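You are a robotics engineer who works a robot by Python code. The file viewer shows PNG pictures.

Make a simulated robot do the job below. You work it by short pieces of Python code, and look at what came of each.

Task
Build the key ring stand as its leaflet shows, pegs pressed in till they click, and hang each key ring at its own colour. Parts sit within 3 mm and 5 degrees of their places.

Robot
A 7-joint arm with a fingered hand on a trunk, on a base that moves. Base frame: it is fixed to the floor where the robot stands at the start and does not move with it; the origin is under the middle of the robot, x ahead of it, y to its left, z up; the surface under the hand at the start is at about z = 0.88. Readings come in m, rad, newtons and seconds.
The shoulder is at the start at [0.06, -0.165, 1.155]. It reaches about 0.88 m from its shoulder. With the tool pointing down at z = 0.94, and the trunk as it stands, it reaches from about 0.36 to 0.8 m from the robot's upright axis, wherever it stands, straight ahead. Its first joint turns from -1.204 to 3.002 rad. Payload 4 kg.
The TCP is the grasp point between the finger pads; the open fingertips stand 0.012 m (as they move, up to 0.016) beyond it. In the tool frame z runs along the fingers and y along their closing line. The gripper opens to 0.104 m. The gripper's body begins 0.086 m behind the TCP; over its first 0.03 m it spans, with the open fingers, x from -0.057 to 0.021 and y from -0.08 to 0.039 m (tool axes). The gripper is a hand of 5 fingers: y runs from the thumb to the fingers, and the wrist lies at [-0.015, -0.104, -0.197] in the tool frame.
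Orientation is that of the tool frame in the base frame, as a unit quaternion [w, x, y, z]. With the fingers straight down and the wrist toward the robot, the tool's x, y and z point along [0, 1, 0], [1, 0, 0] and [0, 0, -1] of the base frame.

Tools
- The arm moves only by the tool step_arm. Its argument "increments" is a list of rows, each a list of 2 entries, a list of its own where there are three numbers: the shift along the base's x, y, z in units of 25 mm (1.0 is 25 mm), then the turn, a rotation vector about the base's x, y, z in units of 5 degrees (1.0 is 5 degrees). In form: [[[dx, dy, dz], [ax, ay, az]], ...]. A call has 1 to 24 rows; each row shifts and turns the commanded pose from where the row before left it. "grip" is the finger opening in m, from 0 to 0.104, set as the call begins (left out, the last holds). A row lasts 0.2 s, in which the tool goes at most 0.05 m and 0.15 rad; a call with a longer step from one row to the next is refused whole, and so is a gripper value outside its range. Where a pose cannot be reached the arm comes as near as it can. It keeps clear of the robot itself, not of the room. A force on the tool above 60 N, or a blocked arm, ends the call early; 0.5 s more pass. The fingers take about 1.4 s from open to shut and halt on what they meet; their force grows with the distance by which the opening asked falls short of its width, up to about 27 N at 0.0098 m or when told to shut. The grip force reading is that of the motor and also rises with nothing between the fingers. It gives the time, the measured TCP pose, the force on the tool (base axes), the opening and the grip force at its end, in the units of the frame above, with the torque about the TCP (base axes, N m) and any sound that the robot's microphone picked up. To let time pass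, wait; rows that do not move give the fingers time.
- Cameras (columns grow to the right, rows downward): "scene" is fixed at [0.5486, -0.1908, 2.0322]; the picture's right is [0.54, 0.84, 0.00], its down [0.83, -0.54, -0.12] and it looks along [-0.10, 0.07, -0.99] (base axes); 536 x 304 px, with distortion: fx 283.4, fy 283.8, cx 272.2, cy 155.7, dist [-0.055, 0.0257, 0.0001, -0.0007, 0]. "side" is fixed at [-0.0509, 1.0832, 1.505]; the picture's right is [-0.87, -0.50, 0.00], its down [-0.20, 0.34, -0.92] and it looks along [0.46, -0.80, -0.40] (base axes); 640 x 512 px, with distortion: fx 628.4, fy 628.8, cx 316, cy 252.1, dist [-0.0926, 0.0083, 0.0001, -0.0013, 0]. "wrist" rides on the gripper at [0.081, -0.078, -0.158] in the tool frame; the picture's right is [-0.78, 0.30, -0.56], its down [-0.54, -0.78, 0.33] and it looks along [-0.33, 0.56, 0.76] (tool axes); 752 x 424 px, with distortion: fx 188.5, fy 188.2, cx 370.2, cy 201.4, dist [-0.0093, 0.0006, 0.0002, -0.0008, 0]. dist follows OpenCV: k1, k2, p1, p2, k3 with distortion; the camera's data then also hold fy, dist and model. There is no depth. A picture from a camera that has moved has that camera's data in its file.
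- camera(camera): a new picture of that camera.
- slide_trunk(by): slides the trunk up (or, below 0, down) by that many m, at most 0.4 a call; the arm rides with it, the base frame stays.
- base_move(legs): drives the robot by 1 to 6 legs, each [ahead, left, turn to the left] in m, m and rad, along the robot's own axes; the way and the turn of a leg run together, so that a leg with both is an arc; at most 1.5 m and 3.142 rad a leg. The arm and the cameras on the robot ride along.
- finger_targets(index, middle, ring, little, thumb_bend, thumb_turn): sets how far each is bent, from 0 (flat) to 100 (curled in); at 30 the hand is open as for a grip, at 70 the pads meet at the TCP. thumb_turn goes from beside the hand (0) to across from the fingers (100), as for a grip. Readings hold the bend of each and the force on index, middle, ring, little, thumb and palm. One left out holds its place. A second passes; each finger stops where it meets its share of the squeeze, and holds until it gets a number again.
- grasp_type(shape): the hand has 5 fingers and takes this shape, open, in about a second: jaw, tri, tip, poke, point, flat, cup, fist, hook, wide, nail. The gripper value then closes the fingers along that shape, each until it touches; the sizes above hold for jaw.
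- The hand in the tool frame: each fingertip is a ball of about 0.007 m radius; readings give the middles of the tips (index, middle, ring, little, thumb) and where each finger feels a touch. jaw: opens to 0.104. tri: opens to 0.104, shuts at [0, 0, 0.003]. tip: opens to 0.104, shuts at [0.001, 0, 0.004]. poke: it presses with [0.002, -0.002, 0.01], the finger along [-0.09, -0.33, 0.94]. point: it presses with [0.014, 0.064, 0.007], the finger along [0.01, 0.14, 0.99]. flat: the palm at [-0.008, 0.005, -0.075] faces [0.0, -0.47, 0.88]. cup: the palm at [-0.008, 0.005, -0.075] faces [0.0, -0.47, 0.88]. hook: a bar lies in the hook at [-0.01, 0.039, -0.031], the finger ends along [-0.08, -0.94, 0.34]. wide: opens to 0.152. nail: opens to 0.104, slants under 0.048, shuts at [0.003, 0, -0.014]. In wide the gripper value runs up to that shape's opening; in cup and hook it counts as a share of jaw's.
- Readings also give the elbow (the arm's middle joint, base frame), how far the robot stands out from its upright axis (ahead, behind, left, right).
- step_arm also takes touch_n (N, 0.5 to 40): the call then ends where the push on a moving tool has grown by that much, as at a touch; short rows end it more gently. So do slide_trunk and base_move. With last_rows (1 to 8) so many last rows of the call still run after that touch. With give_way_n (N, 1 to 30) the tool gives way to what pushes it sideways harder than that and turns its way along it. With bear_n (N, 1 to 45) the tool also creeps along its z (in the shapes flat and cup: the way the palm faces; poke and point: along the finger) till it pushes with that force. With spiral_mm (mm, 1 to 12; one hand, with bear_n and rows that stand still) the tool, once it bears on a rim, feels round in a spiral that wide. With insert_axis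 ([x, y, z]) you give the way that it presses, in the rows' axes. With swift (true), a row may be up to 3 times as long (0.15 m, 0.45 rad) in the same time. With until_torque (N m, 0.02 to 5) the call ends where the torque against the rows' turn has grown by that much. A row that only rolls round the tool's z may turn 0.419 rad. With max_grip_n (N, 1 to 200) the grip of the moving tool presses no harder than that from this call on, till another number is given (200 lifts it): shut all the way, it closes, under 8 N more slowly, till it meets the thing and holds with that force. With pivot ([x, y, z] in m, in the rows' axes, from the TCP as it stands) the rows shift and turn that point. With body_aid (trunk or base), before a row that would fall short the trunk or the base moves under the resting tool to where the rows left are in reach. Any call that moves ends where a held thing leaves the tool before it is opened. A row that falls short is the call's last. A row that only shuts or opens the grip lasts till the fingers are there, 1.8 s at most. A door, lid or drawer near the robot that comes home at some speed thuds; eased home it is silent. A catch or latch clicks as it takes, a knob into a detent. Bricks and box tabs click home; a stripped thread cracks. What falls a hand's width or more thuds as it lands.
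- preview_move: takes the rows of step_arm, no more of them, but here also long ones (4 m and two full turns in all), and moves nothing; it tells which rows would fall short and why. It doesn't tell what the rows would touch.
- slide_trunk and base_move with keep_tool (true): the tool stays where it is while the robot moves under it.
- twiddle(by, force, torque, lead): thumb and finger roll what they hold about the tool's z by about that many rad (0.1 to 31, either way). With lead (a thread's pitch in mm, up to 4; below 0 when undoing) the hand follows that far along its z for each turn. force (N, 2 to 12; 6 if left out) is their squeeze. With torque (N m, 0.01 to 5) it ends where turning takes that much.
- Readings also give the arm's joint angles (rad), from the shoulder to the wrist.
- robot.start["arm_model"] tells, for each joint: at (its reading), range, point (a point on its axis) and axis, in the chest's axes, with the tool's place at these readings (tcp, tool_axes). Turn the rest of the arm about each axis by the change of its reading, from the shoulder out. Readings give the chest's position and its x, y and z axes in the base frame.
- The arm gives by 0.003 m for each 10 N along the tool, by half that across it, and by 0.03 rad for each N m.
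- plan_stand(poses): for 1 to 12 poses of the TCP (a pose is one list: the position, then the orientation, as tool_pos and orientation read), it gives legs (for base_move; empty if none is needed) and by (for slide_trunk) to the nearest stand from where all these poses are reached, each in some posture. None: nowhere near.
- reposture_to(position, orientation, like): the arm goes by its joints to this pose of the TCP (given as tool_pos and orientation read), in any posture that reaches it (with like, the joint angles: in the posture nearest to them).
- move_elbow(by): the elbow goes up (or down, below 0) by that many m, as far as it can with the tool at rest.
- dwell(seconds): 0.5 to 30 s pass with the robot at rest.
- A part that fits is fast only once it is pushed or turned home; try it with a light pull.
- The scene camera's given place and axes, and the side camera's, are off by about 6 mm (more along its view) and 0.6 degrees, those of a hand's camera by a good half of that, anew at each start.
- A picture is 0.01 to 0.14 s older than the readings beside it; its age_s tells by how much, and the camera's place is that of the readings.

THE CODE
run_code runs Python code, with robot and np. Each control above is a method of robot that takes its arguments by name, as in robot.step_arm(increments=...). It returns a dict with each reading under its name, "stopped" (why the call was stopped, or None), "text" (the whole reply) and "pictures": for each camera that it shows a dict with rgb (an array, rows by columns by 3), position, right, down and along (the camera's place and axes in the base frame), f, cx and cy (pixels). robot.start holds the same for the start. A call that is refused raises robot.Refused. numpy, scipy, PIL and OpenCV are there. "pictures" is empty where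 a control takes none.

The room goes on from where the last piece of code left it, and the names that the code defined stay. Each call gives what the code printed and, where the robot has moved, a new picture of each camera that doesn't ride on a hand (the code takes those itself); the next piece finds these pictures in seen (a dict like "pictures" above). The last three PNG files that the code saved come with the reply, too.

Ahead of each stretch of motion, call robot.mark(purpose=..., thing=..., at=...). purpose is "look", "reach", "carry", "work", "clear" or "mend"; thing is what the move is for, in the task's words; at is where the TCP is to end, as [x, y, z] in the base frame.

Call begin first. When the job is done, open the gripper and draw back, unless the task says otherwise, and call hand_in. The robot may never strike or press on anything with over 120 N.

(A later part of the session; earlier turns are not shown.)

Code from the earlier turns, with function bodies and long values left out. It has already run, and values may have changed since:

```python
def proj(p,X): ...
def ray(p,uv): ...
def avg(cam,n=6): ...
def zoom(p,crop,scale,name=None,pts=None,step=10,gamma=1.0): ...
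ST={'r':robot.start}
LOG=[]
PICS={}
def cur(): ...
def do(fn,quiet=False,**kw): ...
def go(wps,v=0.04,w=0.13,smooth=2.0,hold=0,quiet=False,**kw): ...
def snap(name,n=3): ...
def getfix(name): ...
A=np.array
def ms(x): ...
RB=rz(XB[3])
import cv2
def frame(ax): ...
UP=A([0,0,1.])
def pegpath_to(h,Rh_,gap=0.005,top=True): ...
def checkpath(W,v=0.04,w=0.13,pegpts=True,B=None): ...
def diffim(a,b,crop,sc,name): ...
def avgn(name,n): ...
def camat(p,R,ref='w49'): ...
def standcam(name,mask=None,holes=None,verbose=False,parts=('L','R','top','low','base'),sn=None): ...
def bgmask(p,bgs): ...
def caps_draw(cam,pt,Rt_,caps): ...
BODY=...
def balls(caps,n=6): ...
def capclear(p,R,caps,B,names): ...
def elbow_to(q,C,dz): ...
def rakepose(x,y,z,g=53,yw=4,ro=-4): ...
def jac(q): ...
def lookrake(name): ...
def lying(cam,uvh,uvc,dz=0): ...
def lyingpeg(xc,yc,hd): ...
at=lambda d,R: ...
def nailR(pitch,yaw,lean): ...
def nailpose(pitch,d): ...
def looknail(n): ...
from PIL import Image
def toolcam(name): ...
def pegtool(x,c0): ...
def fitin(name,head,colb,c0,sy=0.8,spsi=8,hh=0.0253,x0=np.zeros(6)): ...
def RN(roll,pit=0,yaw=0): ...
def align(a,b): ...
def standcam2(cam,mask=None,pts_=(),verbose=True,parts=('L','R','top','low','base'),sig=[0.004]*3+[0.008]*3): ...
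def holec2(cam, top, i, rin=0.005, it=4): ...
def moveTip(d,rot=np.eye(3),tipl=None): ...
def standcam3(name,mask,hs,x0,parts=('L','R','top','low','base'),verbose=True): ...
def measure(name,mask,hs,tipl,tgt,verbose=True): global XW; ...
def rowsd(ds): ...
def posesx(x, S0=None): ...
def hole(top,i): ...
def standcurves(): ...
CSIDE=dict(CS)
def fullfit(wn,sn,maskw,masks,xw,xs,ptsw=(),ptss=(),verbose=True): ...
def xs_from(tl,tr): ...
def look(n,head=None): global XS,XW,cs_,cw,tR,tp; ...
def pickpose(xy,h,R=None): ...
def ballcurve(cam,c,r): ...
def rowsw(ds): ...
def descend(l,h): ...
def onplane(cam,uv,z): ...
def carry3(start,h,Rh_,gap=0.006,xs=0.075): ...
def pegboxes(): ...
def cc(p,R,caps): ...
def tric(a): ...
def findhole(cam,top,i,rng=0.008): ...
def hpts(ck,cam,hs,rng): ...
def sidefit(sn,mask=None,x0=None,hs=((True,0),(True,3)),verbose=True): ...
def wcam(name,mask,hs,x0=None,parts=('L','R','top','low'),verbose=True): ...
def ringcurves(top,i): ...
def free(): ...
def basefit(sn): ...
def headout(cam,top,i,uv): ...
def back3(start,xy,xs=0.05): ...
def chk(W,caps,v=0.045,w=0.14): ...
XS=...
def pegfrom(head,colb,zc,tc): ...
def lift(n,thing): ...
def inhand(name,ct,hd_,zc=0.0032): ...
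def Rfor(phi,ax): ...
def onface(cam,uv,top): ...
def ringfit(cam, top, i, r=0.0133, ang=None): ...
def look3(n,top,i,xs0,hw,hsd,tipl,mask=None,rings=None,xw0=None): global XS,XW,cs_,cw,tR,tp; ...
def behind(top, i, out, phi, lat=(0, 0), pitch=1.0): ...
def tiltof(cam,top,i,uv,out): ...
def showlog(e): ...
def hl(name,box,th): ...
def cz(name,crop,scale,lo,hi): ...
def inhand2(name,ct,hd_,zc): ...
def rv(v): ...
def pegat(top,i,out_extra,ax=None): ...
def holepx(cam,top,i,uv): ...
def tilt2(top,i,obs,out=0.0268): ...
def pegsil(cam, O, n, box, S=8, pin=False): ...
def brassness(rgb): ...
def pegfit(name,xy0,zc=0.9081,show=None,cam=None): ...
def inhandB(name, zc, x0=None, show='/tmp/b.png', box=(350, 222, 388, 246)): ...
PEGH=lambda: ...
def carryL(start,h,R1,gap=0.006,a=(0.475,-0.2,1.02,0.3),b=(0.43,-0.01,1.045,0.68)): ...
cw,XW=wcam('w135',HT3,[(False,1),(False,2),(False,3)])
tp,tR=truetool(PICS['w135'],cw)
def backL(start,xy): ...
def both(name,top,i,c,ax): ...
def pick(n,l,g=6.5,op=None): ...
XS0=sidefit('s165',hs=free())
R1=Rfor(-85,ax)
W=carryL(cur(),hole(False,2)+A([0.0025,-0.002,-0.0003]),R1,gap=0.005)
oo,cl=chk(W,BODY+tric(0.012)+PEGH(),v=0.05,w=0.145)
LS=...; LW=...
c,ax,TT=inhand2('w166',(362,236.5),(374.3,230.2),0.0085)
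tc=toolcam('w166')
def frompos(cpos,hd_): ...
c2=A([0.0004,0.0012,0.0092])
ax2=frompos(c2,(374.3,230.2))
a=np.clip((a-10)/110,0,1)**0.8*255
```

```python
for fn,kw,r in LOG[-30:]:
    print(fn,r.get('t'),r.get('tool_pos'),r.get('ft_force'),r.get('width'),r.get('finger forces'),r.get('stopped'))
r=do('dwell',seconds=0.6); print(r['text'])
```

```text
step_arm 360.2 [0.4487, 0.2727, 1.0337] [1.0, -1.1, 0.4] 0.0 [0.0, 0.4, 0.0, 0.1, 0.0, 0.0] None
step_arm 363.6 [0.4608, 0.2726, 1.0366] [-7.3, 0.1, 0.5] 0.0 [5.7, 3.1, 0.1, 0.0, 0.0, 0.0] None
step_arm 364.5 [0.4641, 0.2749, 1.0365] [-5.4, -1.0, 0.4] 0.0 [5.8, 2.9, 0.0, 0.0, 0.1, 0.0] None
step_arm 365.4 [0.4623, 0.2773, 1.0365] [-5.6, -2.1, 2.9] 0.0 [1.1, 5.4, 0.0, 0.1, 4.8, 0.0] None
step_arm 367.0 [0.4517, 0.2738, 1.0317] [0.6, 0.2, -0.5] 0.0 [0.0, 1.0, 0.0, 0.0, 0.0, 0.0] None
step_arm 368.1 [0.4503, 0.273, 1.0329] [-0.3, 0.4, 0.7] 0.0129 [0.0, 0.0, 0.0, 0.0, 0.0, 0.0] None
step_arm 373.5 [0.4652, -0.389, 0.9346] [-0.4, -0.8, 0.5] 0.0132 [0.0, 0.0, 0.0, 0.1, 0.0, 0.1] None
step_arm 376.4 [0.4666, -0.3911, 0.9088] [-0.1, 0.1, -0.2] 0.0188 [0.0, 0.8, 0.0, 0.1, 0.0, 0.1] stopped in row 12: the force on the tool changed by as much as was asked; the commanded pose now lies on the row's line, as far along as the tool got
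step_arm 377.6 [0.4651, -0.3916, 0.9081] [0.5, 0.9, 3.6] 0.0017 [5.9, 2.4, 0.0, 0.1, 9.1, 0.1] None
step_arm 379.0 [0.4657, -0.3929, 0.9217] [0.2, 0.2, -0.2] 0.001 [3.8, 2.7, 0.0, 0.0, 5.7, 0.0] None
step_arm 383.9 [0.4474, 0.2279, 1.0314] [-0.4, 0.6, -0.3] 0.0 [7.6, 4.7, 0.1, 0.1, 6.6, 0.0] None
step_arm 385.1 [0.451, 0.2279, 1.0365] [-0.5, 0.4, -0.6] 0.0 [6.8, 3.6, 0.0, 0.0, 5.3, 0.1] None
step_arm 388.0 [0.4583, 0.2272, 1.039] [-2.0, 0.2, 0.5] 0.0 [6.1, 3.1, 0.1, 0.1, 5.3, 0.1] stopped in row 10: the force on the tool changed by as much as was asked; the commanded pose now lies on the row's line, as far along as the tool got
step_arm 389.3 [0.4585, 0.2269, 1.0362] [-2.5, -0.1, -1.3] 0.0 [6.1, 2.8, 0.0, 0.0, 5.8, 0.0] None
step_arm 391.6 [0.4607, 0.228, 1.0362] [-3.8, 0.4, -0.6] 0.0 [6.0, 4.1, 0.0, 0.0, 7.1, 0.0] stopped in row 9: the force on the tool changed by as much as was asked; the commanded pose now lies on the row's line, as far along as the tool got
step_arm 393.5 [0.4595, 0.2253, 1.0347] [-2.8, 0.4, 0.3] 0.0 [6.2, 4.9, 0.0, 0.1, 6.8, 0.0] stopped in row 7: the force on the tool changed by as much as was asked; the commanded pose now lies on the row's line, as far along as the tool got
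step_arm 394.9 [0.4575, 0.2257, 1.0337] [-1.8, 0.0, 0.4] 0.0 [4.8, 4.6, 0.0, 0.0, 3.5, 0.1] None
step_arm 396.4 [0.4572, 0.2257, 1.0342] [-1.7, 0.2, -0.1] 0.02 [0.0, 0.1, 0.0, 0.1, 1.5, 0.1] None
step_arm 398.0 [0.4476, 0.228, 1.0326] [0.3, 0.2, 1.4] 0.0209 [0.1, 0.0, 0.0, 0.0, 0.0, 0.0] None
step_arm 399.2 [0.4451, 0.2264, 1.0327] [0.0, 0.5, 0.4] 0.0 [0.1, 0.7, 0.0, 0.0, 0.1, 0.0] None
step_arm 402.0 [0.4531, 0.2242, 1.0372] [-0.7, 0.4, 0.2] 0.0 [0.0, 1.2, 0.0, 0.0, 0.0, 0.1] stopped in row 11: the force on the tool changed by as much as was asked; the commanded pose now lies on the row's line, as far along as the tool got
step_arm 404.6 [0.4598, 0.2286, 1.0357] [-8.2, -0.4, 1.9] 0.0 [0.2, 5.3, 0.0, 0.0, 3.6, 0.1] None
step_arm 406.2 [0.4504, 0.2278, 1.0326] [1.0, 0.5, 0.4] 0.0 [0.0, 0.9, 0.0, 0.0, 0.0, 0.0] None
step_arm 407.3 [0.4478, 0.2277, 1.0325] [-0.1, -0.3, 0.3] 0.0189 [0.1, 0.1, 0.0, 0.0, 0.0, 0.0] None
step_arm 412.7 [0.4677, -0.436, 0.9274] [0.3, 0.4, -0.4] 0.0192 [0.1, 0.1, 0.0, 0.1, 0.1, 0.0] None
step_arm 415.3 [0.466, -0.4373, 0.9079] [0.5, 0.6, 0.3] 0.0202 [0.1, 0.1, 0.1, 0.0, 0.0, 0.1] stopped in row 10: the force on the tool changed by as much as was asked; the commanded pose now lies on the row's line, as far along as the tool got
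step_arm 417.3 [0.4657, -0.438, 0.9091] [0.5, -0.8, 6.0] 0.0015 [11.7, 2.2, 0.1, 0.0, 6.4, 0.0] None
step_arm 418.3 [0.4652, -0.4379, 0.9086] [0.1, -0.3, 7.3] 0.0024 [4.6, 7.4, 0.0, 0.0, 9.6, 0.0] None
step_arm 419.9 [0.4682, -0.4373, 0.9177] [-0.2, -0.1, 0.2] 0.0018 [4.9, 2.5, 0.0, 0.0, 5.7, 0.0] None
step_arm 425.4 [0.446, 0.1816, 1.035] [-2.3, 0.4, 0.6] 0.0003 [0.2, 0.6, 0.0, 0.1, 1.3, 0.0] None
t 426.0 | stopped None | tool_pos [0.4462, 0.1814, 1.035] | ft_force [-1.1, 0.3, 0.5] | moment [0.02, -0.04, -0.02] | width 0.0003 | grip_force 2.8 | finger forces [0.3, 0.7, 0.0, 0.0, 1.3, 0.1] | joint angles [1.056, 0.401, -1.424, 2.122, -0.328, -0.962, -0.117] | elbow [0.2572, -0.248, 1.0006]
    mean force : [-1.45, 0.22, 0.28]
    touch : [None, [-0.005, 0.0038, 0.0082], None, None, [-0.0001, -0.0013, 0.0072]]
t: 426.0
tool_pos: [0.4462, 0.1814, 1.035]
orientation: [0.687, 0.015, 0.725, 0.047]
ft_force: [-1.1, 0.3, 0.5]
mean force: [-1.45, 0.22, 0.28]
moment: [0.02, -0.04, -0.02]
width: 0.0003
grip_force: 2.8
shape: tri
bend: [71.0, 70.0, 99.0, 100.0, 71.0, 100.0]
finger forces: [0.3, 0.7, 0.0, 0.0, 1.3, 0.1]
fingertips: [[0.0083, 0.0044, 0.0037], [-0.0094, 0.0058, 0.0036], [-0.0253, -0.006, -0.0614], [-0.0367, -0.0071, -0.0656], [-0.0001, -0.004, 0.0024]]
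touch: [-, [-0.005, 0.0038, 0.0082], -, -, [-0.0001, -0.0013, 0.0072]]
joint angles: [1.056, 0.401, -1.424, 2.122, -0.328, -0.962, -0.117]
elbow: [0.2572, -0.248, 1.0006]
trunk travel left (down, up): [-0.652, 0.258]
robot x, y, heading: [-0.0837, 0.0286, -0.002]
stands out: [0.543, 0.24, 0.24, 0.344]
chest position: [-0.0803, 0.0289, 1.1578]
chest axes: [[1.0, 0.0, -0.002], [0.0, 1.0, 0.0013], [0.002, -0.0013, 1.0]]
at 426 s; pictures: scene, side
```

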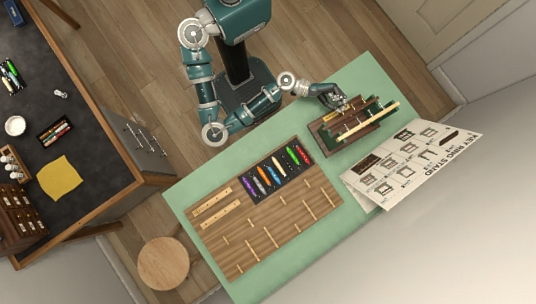

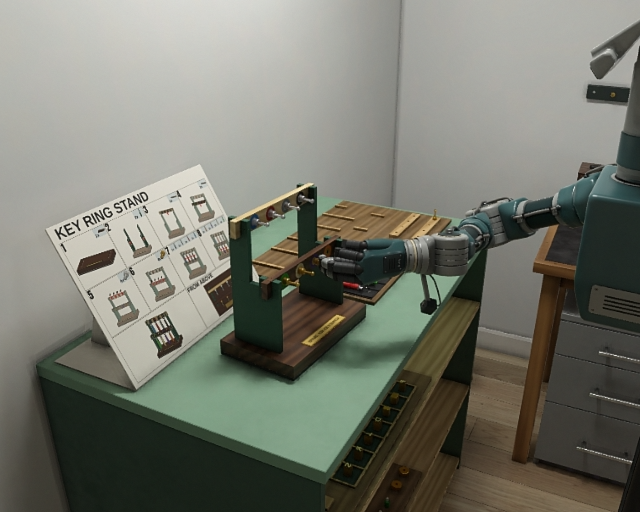

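```python
p0,R0=cur()
robot.mark(purpose='work',thing='brass peg',at=[float(x) for x in p0+RB@A([0.012,-0.004,0.001])])
r=do('step_arm',increments=rowsd([[-0.4,-1.3,-0.3],[0,-1.4,-0.3],[0,0,0],[0,0,0],[0,0,0]]))
snap('w167',8); PICS['s167']=getfix('s'); s_=dict(CSIDE); s_['rgb']=avg('side',12)['rgb']
look3(167,False,2,XS.copy(),LW,LS,A([0.0018,-0.0016,0.0244]))
zoom(PICS['w167'],(345,217,388,253),20,'/tmp/b.png',gamma=0.7,step=5)
print(proj(cw,hole(False,2)))
```

```text
t 427.1 | stopped None | tool_pos [0.446, 0.1781, 1.0362] | ft_force [-0.9, 0.6, 0.9] | moment [-0.01, 0.04, 0.01] | width 0.0007 | grip_force 3.2 | finger forces [0.7, 1.8, 0.0, 0.0, 0.7, 0.0] | joint angles [1.054, 0.412, -1.422, 2.128, -0.328, -0.956, -0.115] | elbow [0.2554, -0.2521, 1.0029]
    mean force : [-1.9, 0.42, 0.16]
    touch : [[0.0045, 0.006, 0.0076], [-0.0054, 0.0026, 0.0102], None, None, [-0.0008, 0.0018, 0.0027]]
pt res [[-0.19, 0.35], [-0.02, 0.13]]
{('w', 'L'): (93, 0.12), ('w', 'R'): (135, 0.19), ('w', 'top'): (52, 0.1), ('w', 'low'): (121, 0.13), ('w', 'base'): (136, 0.19), ('s', 'L'): (142, 0.2), ('s', 'R'): (70, 0.35), ('s', 'top'): (86, 0.11), ('s', 'low'): (74, 0.18), ('s', 'base'): (66, 0.19)}
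cam [-3.6  4.1  0.4 -3.1  0.9 -0.8] tilts [-1.9  4.2  8.3  9.5] top [ 1.3 -1.7  0.2 -3.7  0.1 10.3] low [  0.7  -1.9   0.6  -7.1 -10.6   9.5]
tip rel [-0.7  0.6 -1.2]
[353.6475 241.0927]
at 427 s; pictures: scene, side, a.png, c.png, b.png
```

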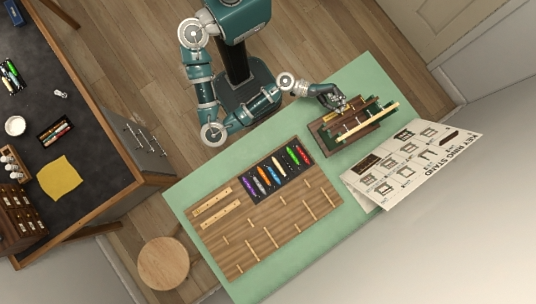

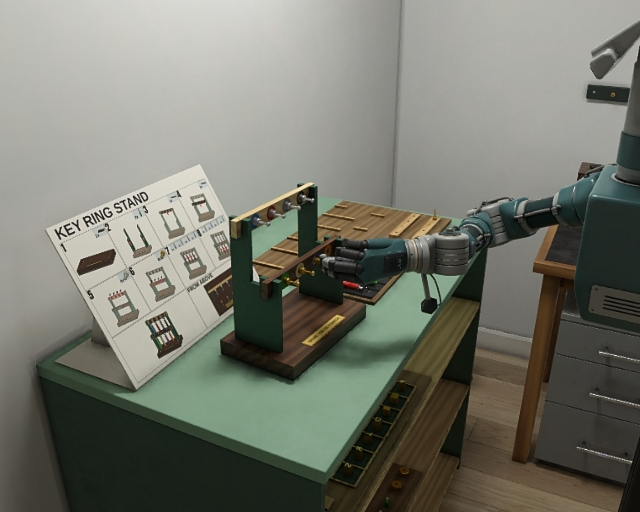

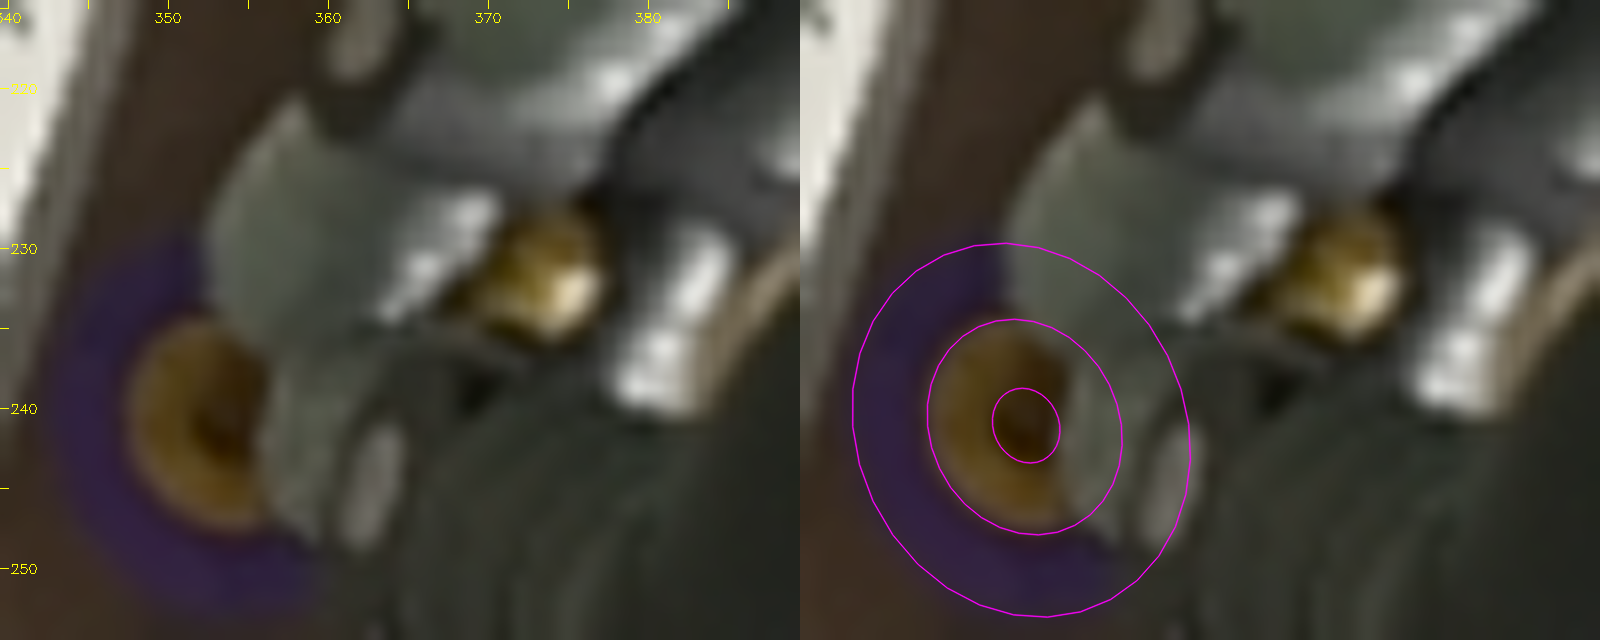

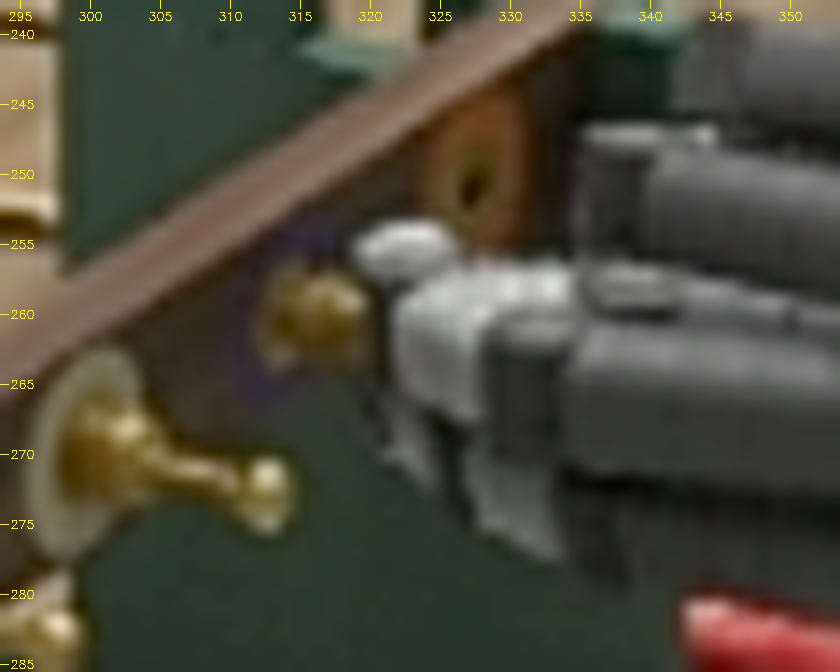

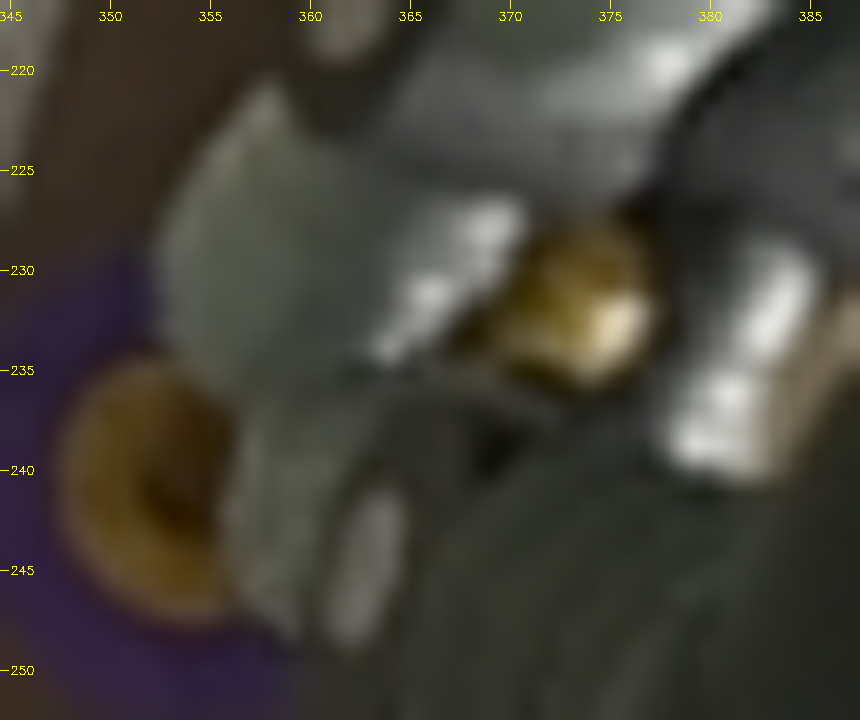

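```python
for out in (0.0338,0.032): tiltof(cw,False,2,(373.7,231.8),out)
for zc in (0.0095,0.0105,0.0118):
    C_=A([0.0002,0.0014,zc]); print(zc,'CTS rel',np.round(RB.T@(tp+tR@C_-hole(False,2))*1000,1))
tc=toolcam('w167')
c2=A([0.0004,0.0014,0.0095]); ax2=frompos(c2,(373.7,231.8))
both('w167',False,2,c2,ax2)
a=PICS['w167']['rgb'][232:252,344:364].astype(float)
a=np.clip((a-10)/110,0,1)**0.8*255
Image.fromarray(cv2.resize(a.astype(np.uint8),None,fx=36,fy=36,interpolation=cv2.INTER_LANCZOS4)).save('/tmp/a.png')
print(ST['r']['fingertips'])
```

```text
head offset y,z mm [1.9 4.1] tilt 7.7
head offset y,z mm [3.  5.1] tilt 10.6
0.0095 CTS rel [-15.7   2.1   1.4]
0.0105 CTS rel [-14.7   2.2   1.4]
0.0118 CTS rel [-13.4   2.3   1.3]
axis [ 0.085 -0.068  0.994] tip [ 1.7  0.3 24.9] collar px [362.2 235.7]
tip rel [-0.4  2.5 -1. ] axis [ 0.99   0.026 -0.141] side px [313.3 261. ]
[[0.0097, 0.0036, 0.003], [-0.0094, 0.0058, 0.0036], [-0.0247, -0.0059, -0.0622], [-0.0363, -0.007, -0.0675], [-0.0001, -0.004, 0.0024]]
at 427 s; pictures: b.png, c.png, a.png
```

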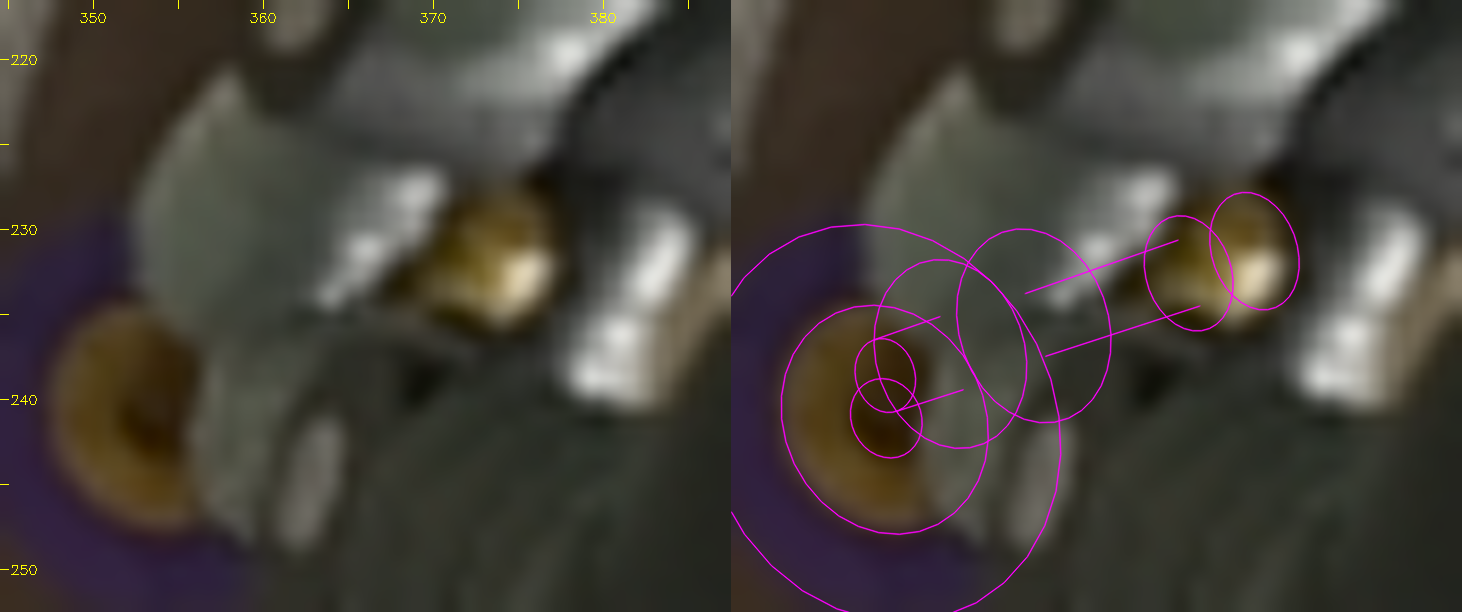

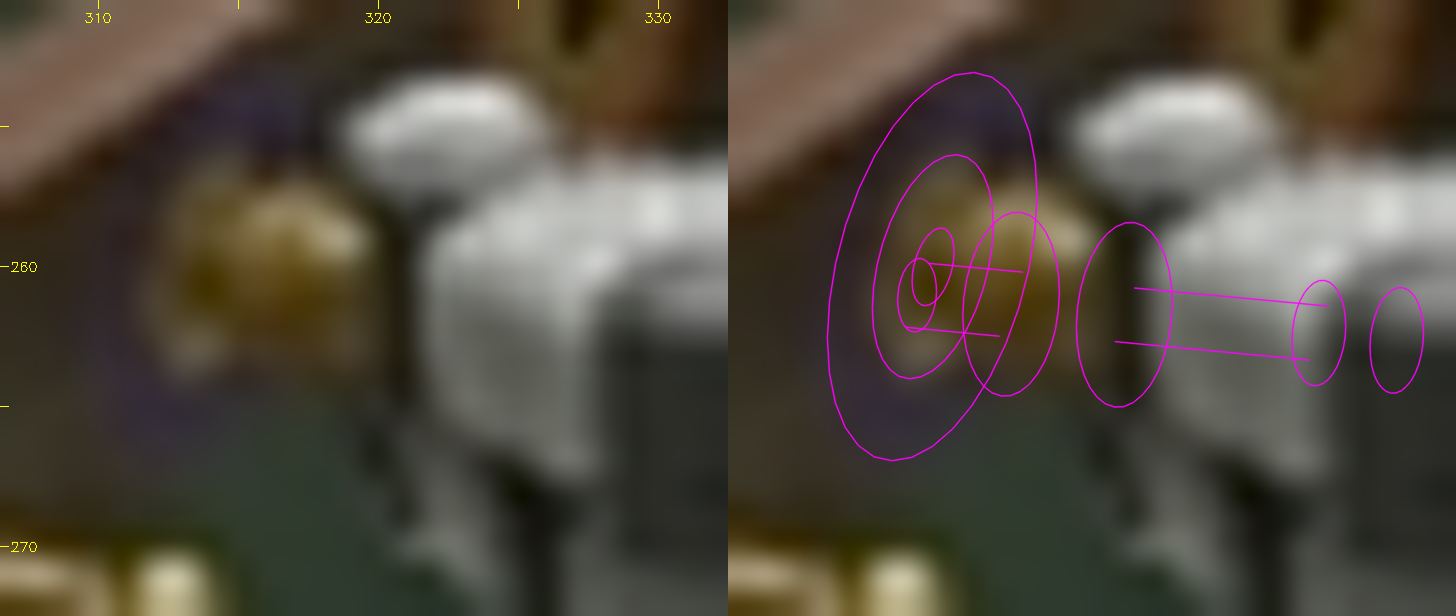

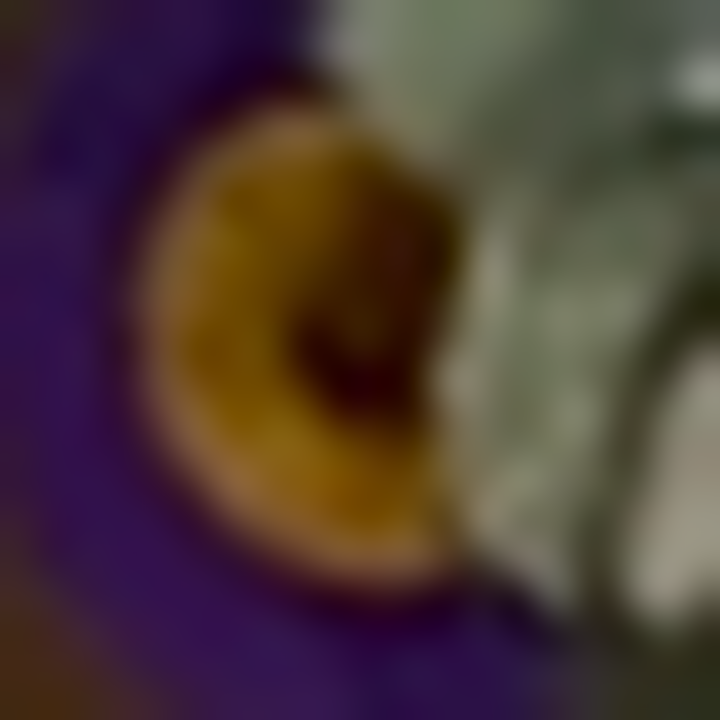

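```python
r=do('step_arm',increments=rowsd([[-1.8,0,-0.5],[0,-0.8,-0.4],[0,-1.2,-0.3],[0,0,0],[0,0,0],[0,0,0]]))
snap('w168',8); PICS['s168']=getfix('s'); s_=dict(CSIDE); s_['rgb']=avg('side',12)['rgb']
look3(168,False,2,XS.copy(),LW,LS,A([0.0017,0.0003,0.0249]))
zoom(PICS['w168'],(345,217,388,253),20,'/tmp/b.png',gamma=0.7,step=5)
print(proj(cw,hole(False,2)))
def enh(name,out='/tmp/a.png',box=(344,232,364,252),lo=10,hi=120):
    a=PICS[name]['rgb'][box[1]:box[3],box[0]:box[2]].astype(float)
    a=np.clip((a-lo)/(hi-lo),0,1)**0.8*255
    Image.fromarray(cv2.resize(a.astype(np.uint8),None,fx=36,fy=36,interpolation=cv2.INTER_LANCZOS4)).save(out)
enh('w168')
```

```text
t 428.4 | stopped None | tool_pos [0.4444, 0.1758, 1.0325] | ft_force [-0.8, 0.5, 1.1] | moment [-0.02, 0.01, 0.03] | width 0.0 | grip_force 3.4 | finger forces [0.6, 1.8, 0.1, 0.0, 0.6, 0.0] | joint angles [1.047, 0.419, -1.424, 2.136, -0.337, -0.956, -0.115] | elbow [0.255, -0.2528, 1.0]
    mean force : [-0.39, 0.17, 0.7]
    touch : [[0.0042, 0.0059, -0.0012], [-0.0055, 0.0031, 0.0098], None, None, [-0.0016, 0.0023, 0.0031]]
pt res [[-0.21, 0.4], [0.13, 0.18]]
{('w', 'L'): (99, 0.11), ('w', 'R'): (185, 0.29), ('w', 'top'): (55, 0.17), ('w', 'low'): (118, 0.12), ('w', 'base'): (131, 0.16), ('s', 'L'): (133, 0.21), ('s', 'R'): (74, 0.23), ('s', 'top'): (82, 0.13), ('s', 'low'): (77, 0.21), ('s', 'base'): (65, 0.17)}
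cam [-3.   3.   1.  -1.   1.  -3.2] tilts [-1.7 -1.3  7.1 10.1] top [  0.5  -1.7  -0.3  -5.4  -9.  -12.8] low [-0.4 -1.9 -0.1 -1.7 -8.1  0.3]
tip rel [-1.1 -0.3 -2. ]
[354.7263 239.3697]
at 428 s; pictures: scene, side, c.png, b.png, a.png
```

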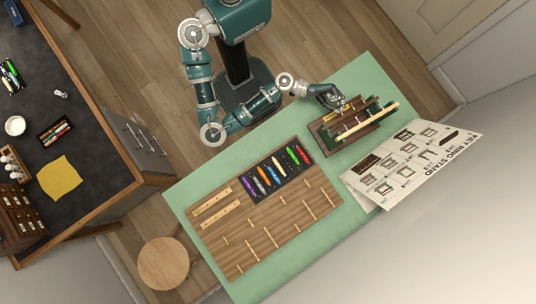

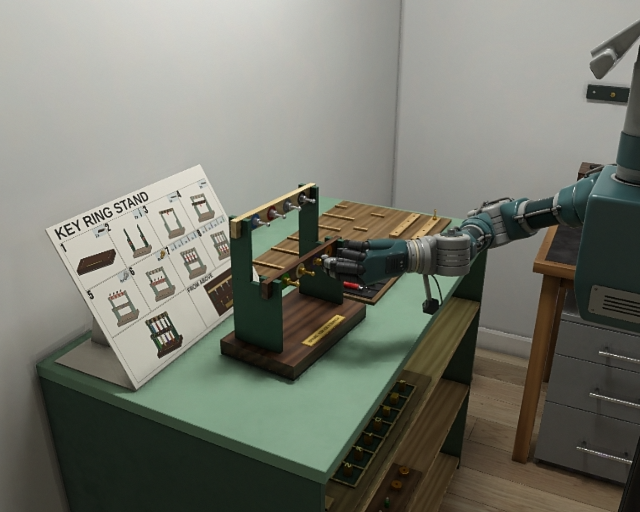

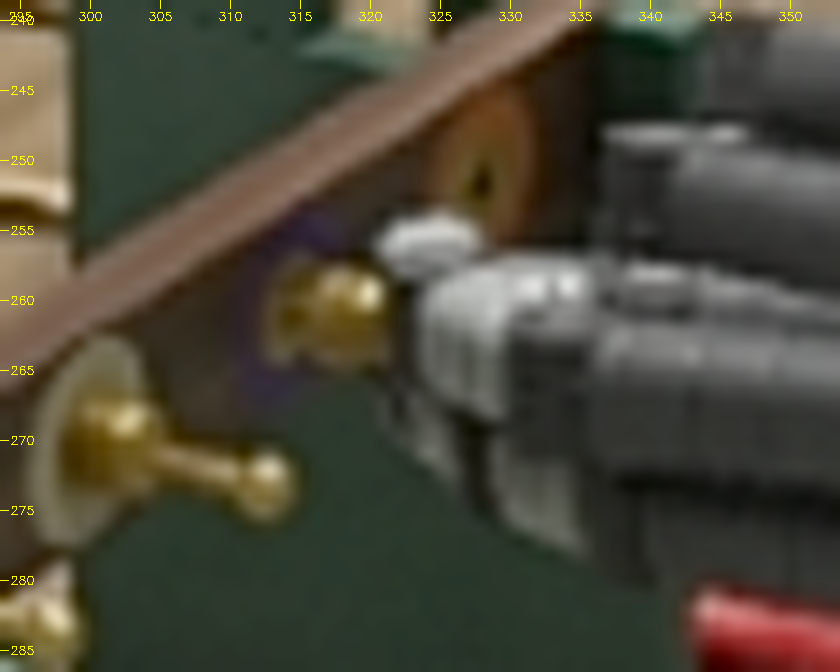

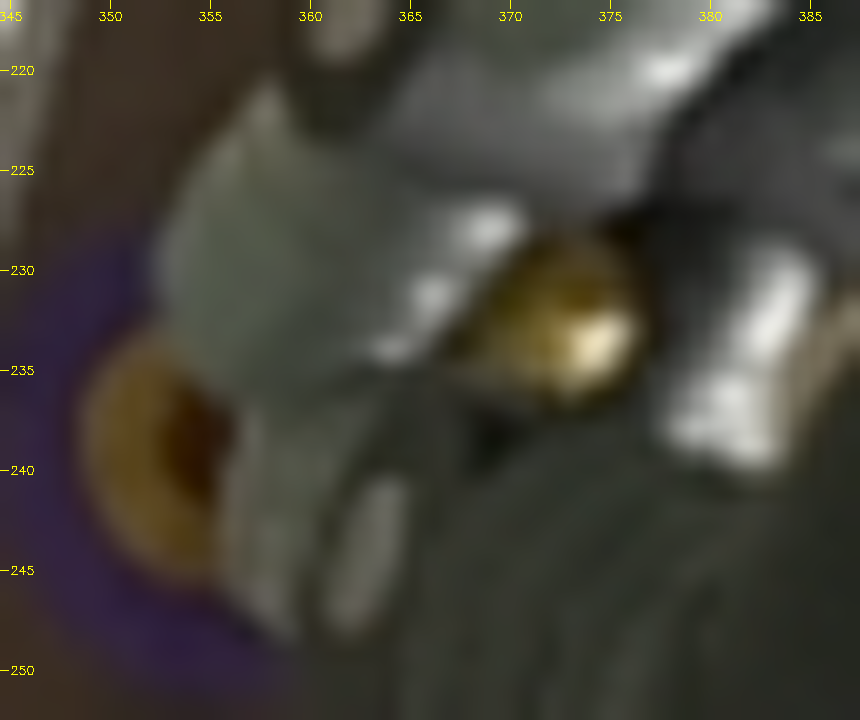

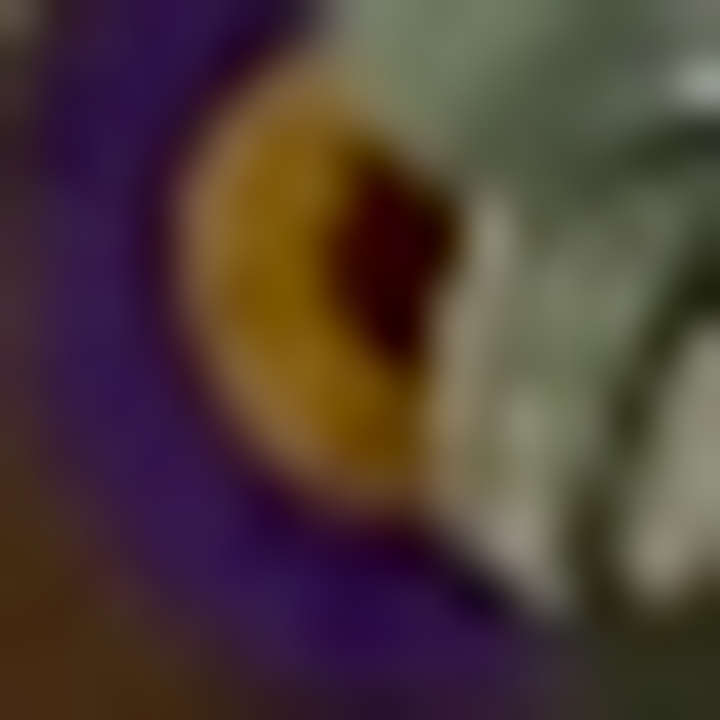

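```python
for out in (0.035,0.0338,0.032): tiltof(cw,False,2,(372.8,232.6),out)
for zc in (0.0095,0.0105,0.0118):
    C_=A([0.0002,0.0014,zc]); print(zc,'CTS rel',np.round(RB.T@(tp+tR@C_-hole(False,2))*1000,1))
tc=toolcam('w168')
c2=A([0.0000,0.0016,0.0105]); ax2=frompos(c2,(372.8,232.6))
both('w168',False,2,c2,ax2)
print(ST['r']['fingertips'])
```

```text
head offset y,z mm [-2.5  2. ] tilt 5.3
head offset y,z mm [-1.8  2.6] tilt 5.4
head offset y,z mm [-0.8  3.6] tilt 6.5
0.0095 CTS rel [-16.4  -0.6   0.4]
0.0105 CTS rel [-15.4  -0.5   0.3]
0.0118 CTS rel [-14.1  -0.4   0.3]
axis [ 0.055 -0.014  0.998] tip [ 0.8  1.4 26. ] collar px [362.1 235.9]
tip rel [-0.   0.8 -1.1] axis [ 0.992  0.075 -0.106] side px [314.2 261.3]
[[0.0097, 0.0036, 0.003], [-0.0094, 0.0058, 0.0036], [-0.0247, -0.0059, -0.0622], [-0.0359, -0.0064, -0.0668], [-0.0003, -0.0051, 0.0021]]
at 428 s; pictures: b.png, c.png
```

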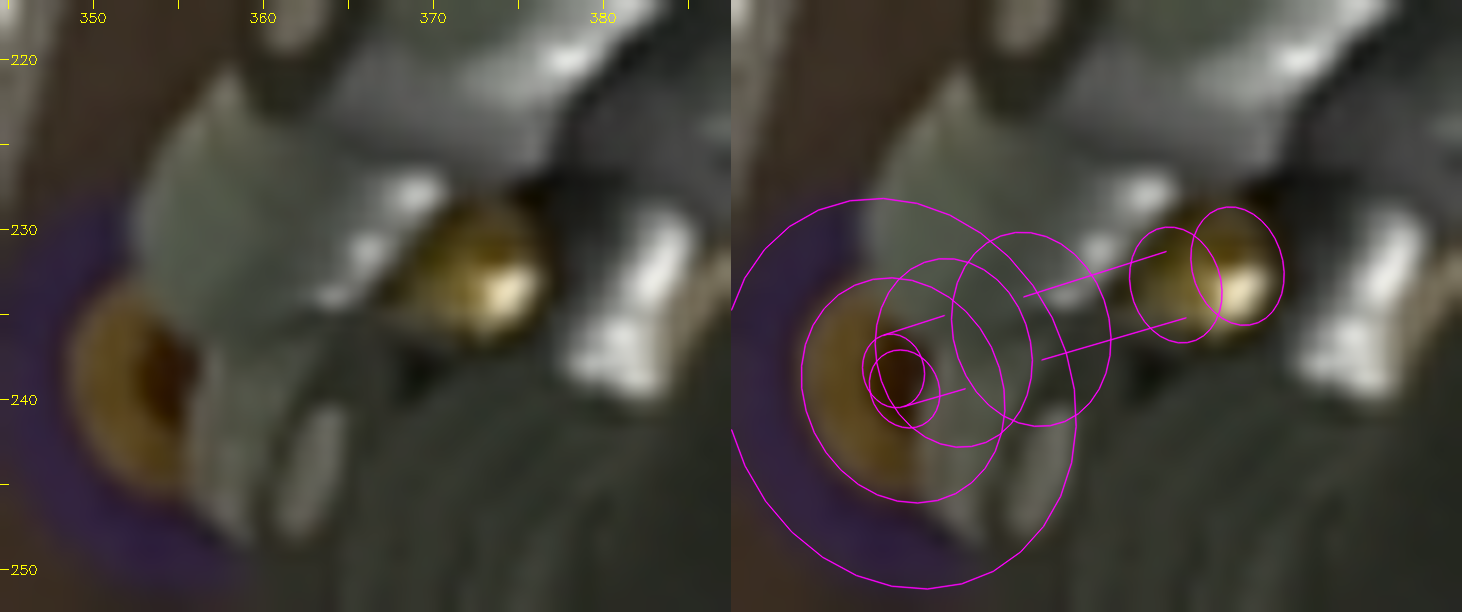

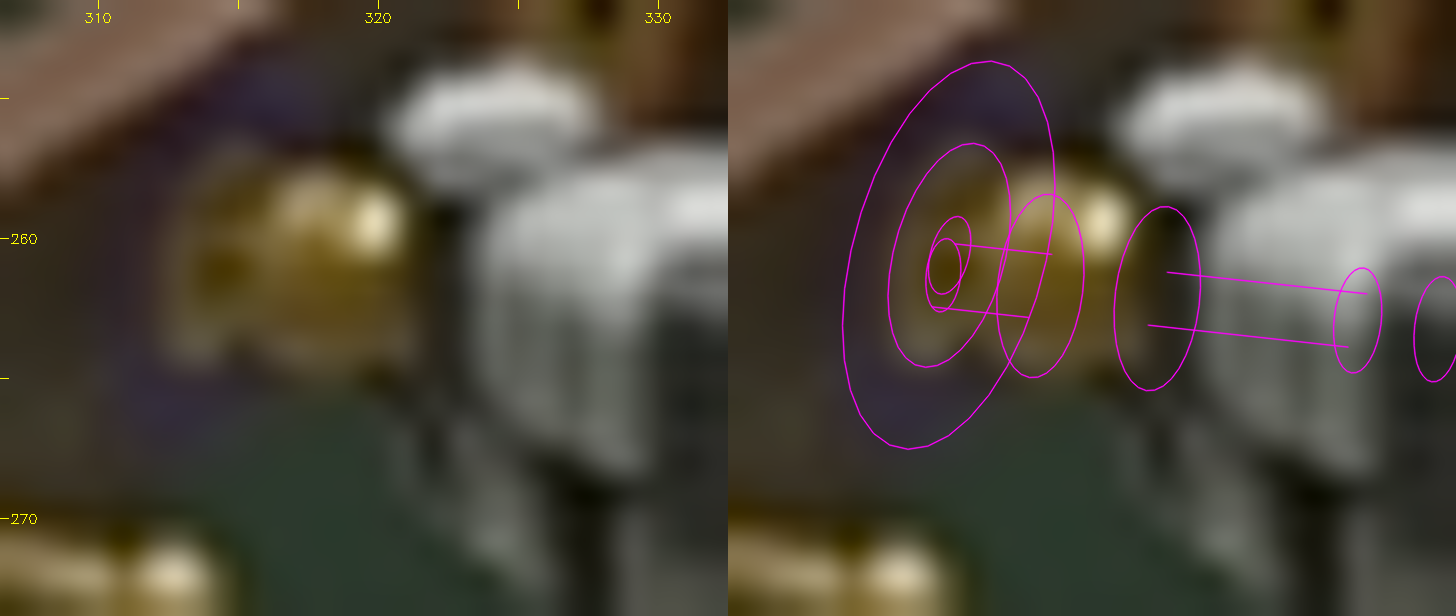

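```python
r=do('step_arm',increments=rowsd([[1.2,0,0.1]]+[[1.15,0,0.5]]*4+[[1.2,0,0]]*4),touch_n=4.5)
snap('w169',8); PICS['s169']=getfix('s'); s_=dict(CSIDE); s_['rgb']=avg('side',12)['rgb']
xs0=xs_from(0.033,0.028); xs0[5]=-0.0017; xs0[11]=-0.0019
CTS=A([0.0002,0.0014,0.0118])
look3(169,False,2,xs0,LW,LS,CTS)
zoom(PICS['w169'],(345,217,388,253),20,'/tmp/b.png',gamma=0.7,step=5)
print(proj(cw,hole(False,2)))
```

```text
t 430.8 | stopped stopped in row 9: the force on the tool changed by as much as was asked; the commanded pose now lies on the row's line, as far along as the tool got | tool_pos [0.4507, 0.1749, 1.036] | ft_force [-2.6, 0.1, -0.6] | moment [0.01, -0.01, 0.01] | width 0.0 | grip_force 4.8 | finger forces [1.2, 4.0, 0.1, 0.0, 2.2, 0.1] | joint angles [1.056, 0.419, -1.415, 2.119, -0.323, -0.942, -0.115] | elbow [0.2578, -0.2559, 1.0014]
    touch : [[0.0044, 0.0035, 0.0069], [-0.0038, 0.0028, 0.0071], None, None, [0.0, 0.0027, 0.0025]]
    stopped in row 9 : the force on the tool changed by as much as was asked; the commanded pose now lies on the row's line, as far along as the tool got
pt res [[-0.16, 0.4], [0.04, 0.16]]
{('w', 'L'): (97, 0.12), ('w', 'R'): (176, 0.33), ('w', 'top'): (53, 0.13), ('w', 'low'): (121, 0.14), ('w', 'base'): (137, 0.19), ('s', 'L'): (143, 0.17), ('s', 'R'): (70, 0.23), ('s', 'top'): (87, 0.11), ('s', 'low'): (74, 0.22), ('s', 'base'): (63, 0.19)}
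cam [-3.9  2.9  0.3  0.7 -1.2 -3.2] tilts [29.2 30.4  0.7  5.1] top [ 7.2 -0.5  0.5 -4.2 -6.9 -3.3] low [ 4.2 -1.2  2.6 -1.7  8.9 -0.5]
tip rel [-12.3  -0.6  -0.3]
[355.9693 238.9953]
at 431 s; pictures: scene, side, a.png, c.png, b.png
```

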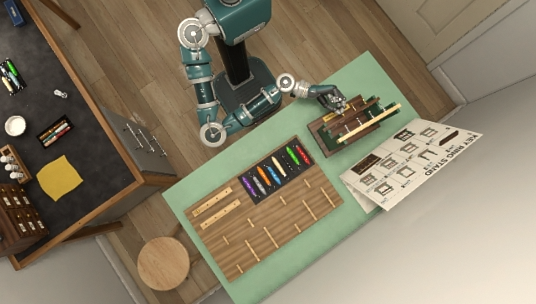

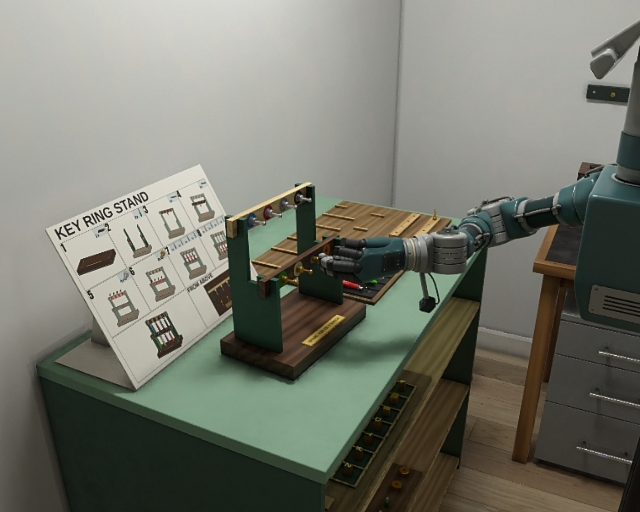

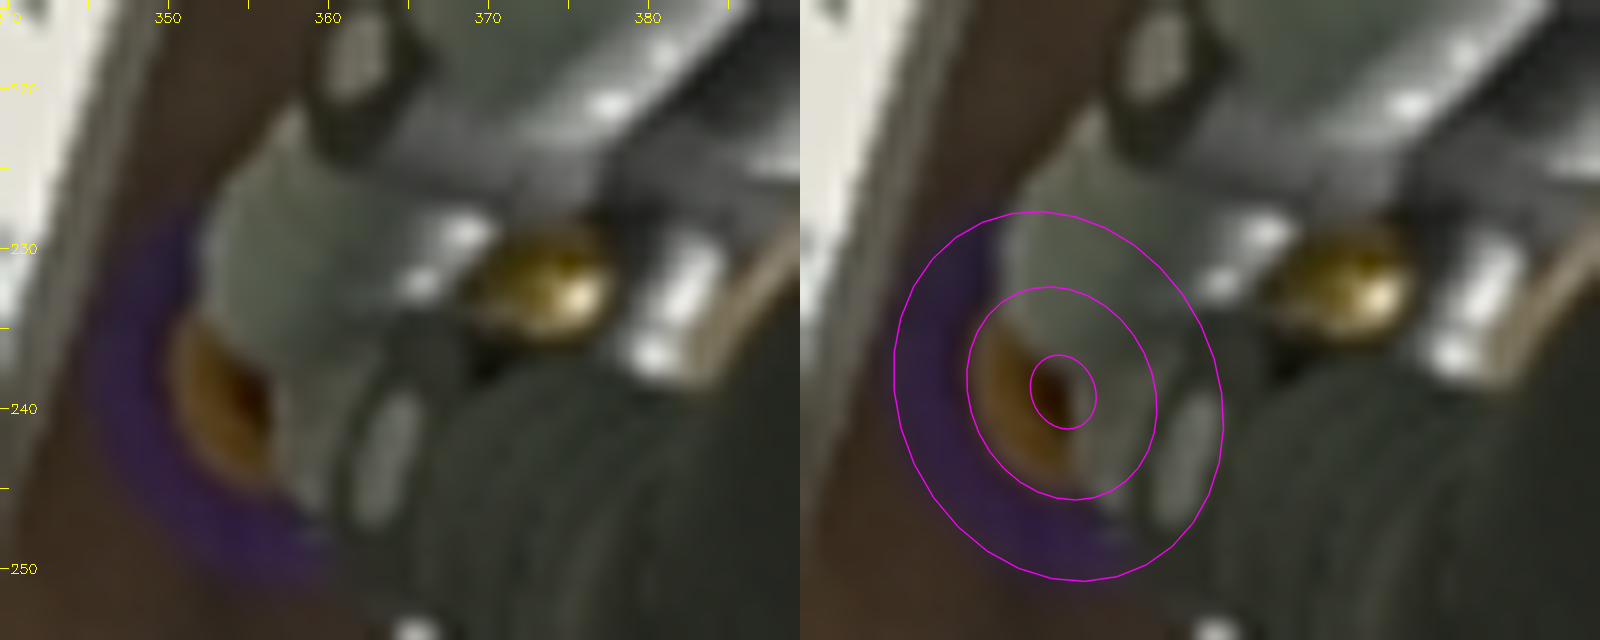

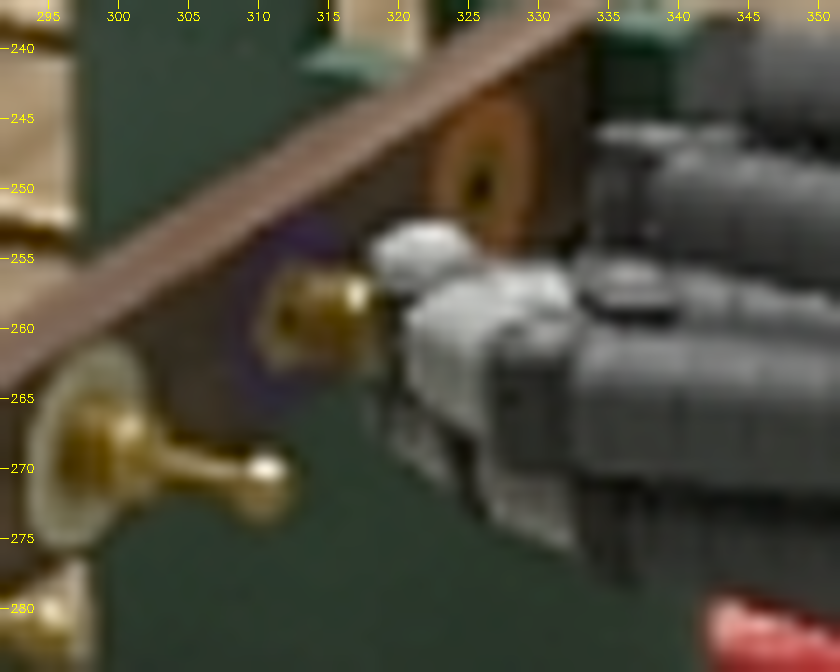

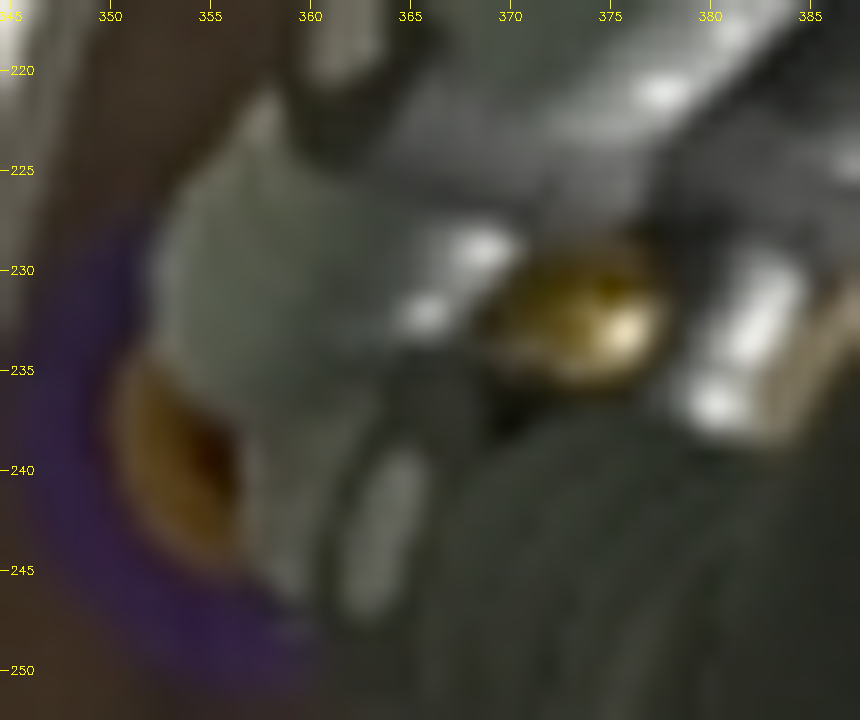

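```python
for out in (0.0338,0.032,0.031): tiltof(cw,False,2,(374.3,232.3),out)
tc=toolcam('w169')
c2=A([0.0000,0.0014,0.0105]); ax2=frompos(c2,(374.3,232.3))
both('w169',False,2,c2,ax2)
print(ST['r']['fingertips'])
```

```text
head offset y,z mm [-2.   2.1] tilt 4.9
head offset y,z mm [-0.9  3.1] tilt 5.8
head offset y,z mm [-0.4  3.7] tilt 6.8
axis [ 0.143 -0.096  0.985] tip [ 2.2 -0.1 25.8] collar px [362. 236.]
tip rel [ 1.6 -0.7 -3.2] axis [ 0.98  -0.001 -0.201] side px [311.6 260.1]
[[0.009, 0.003, 0.0024], [-0.0088, 0.0055, 0.0025], [-0.0248, -0.0052, -0.0639], [-0.0374, -0.0061, -0.0686], [0.0, -0.0027, 0.0019]]
at 431 s; pictures: b.png, c.png
```

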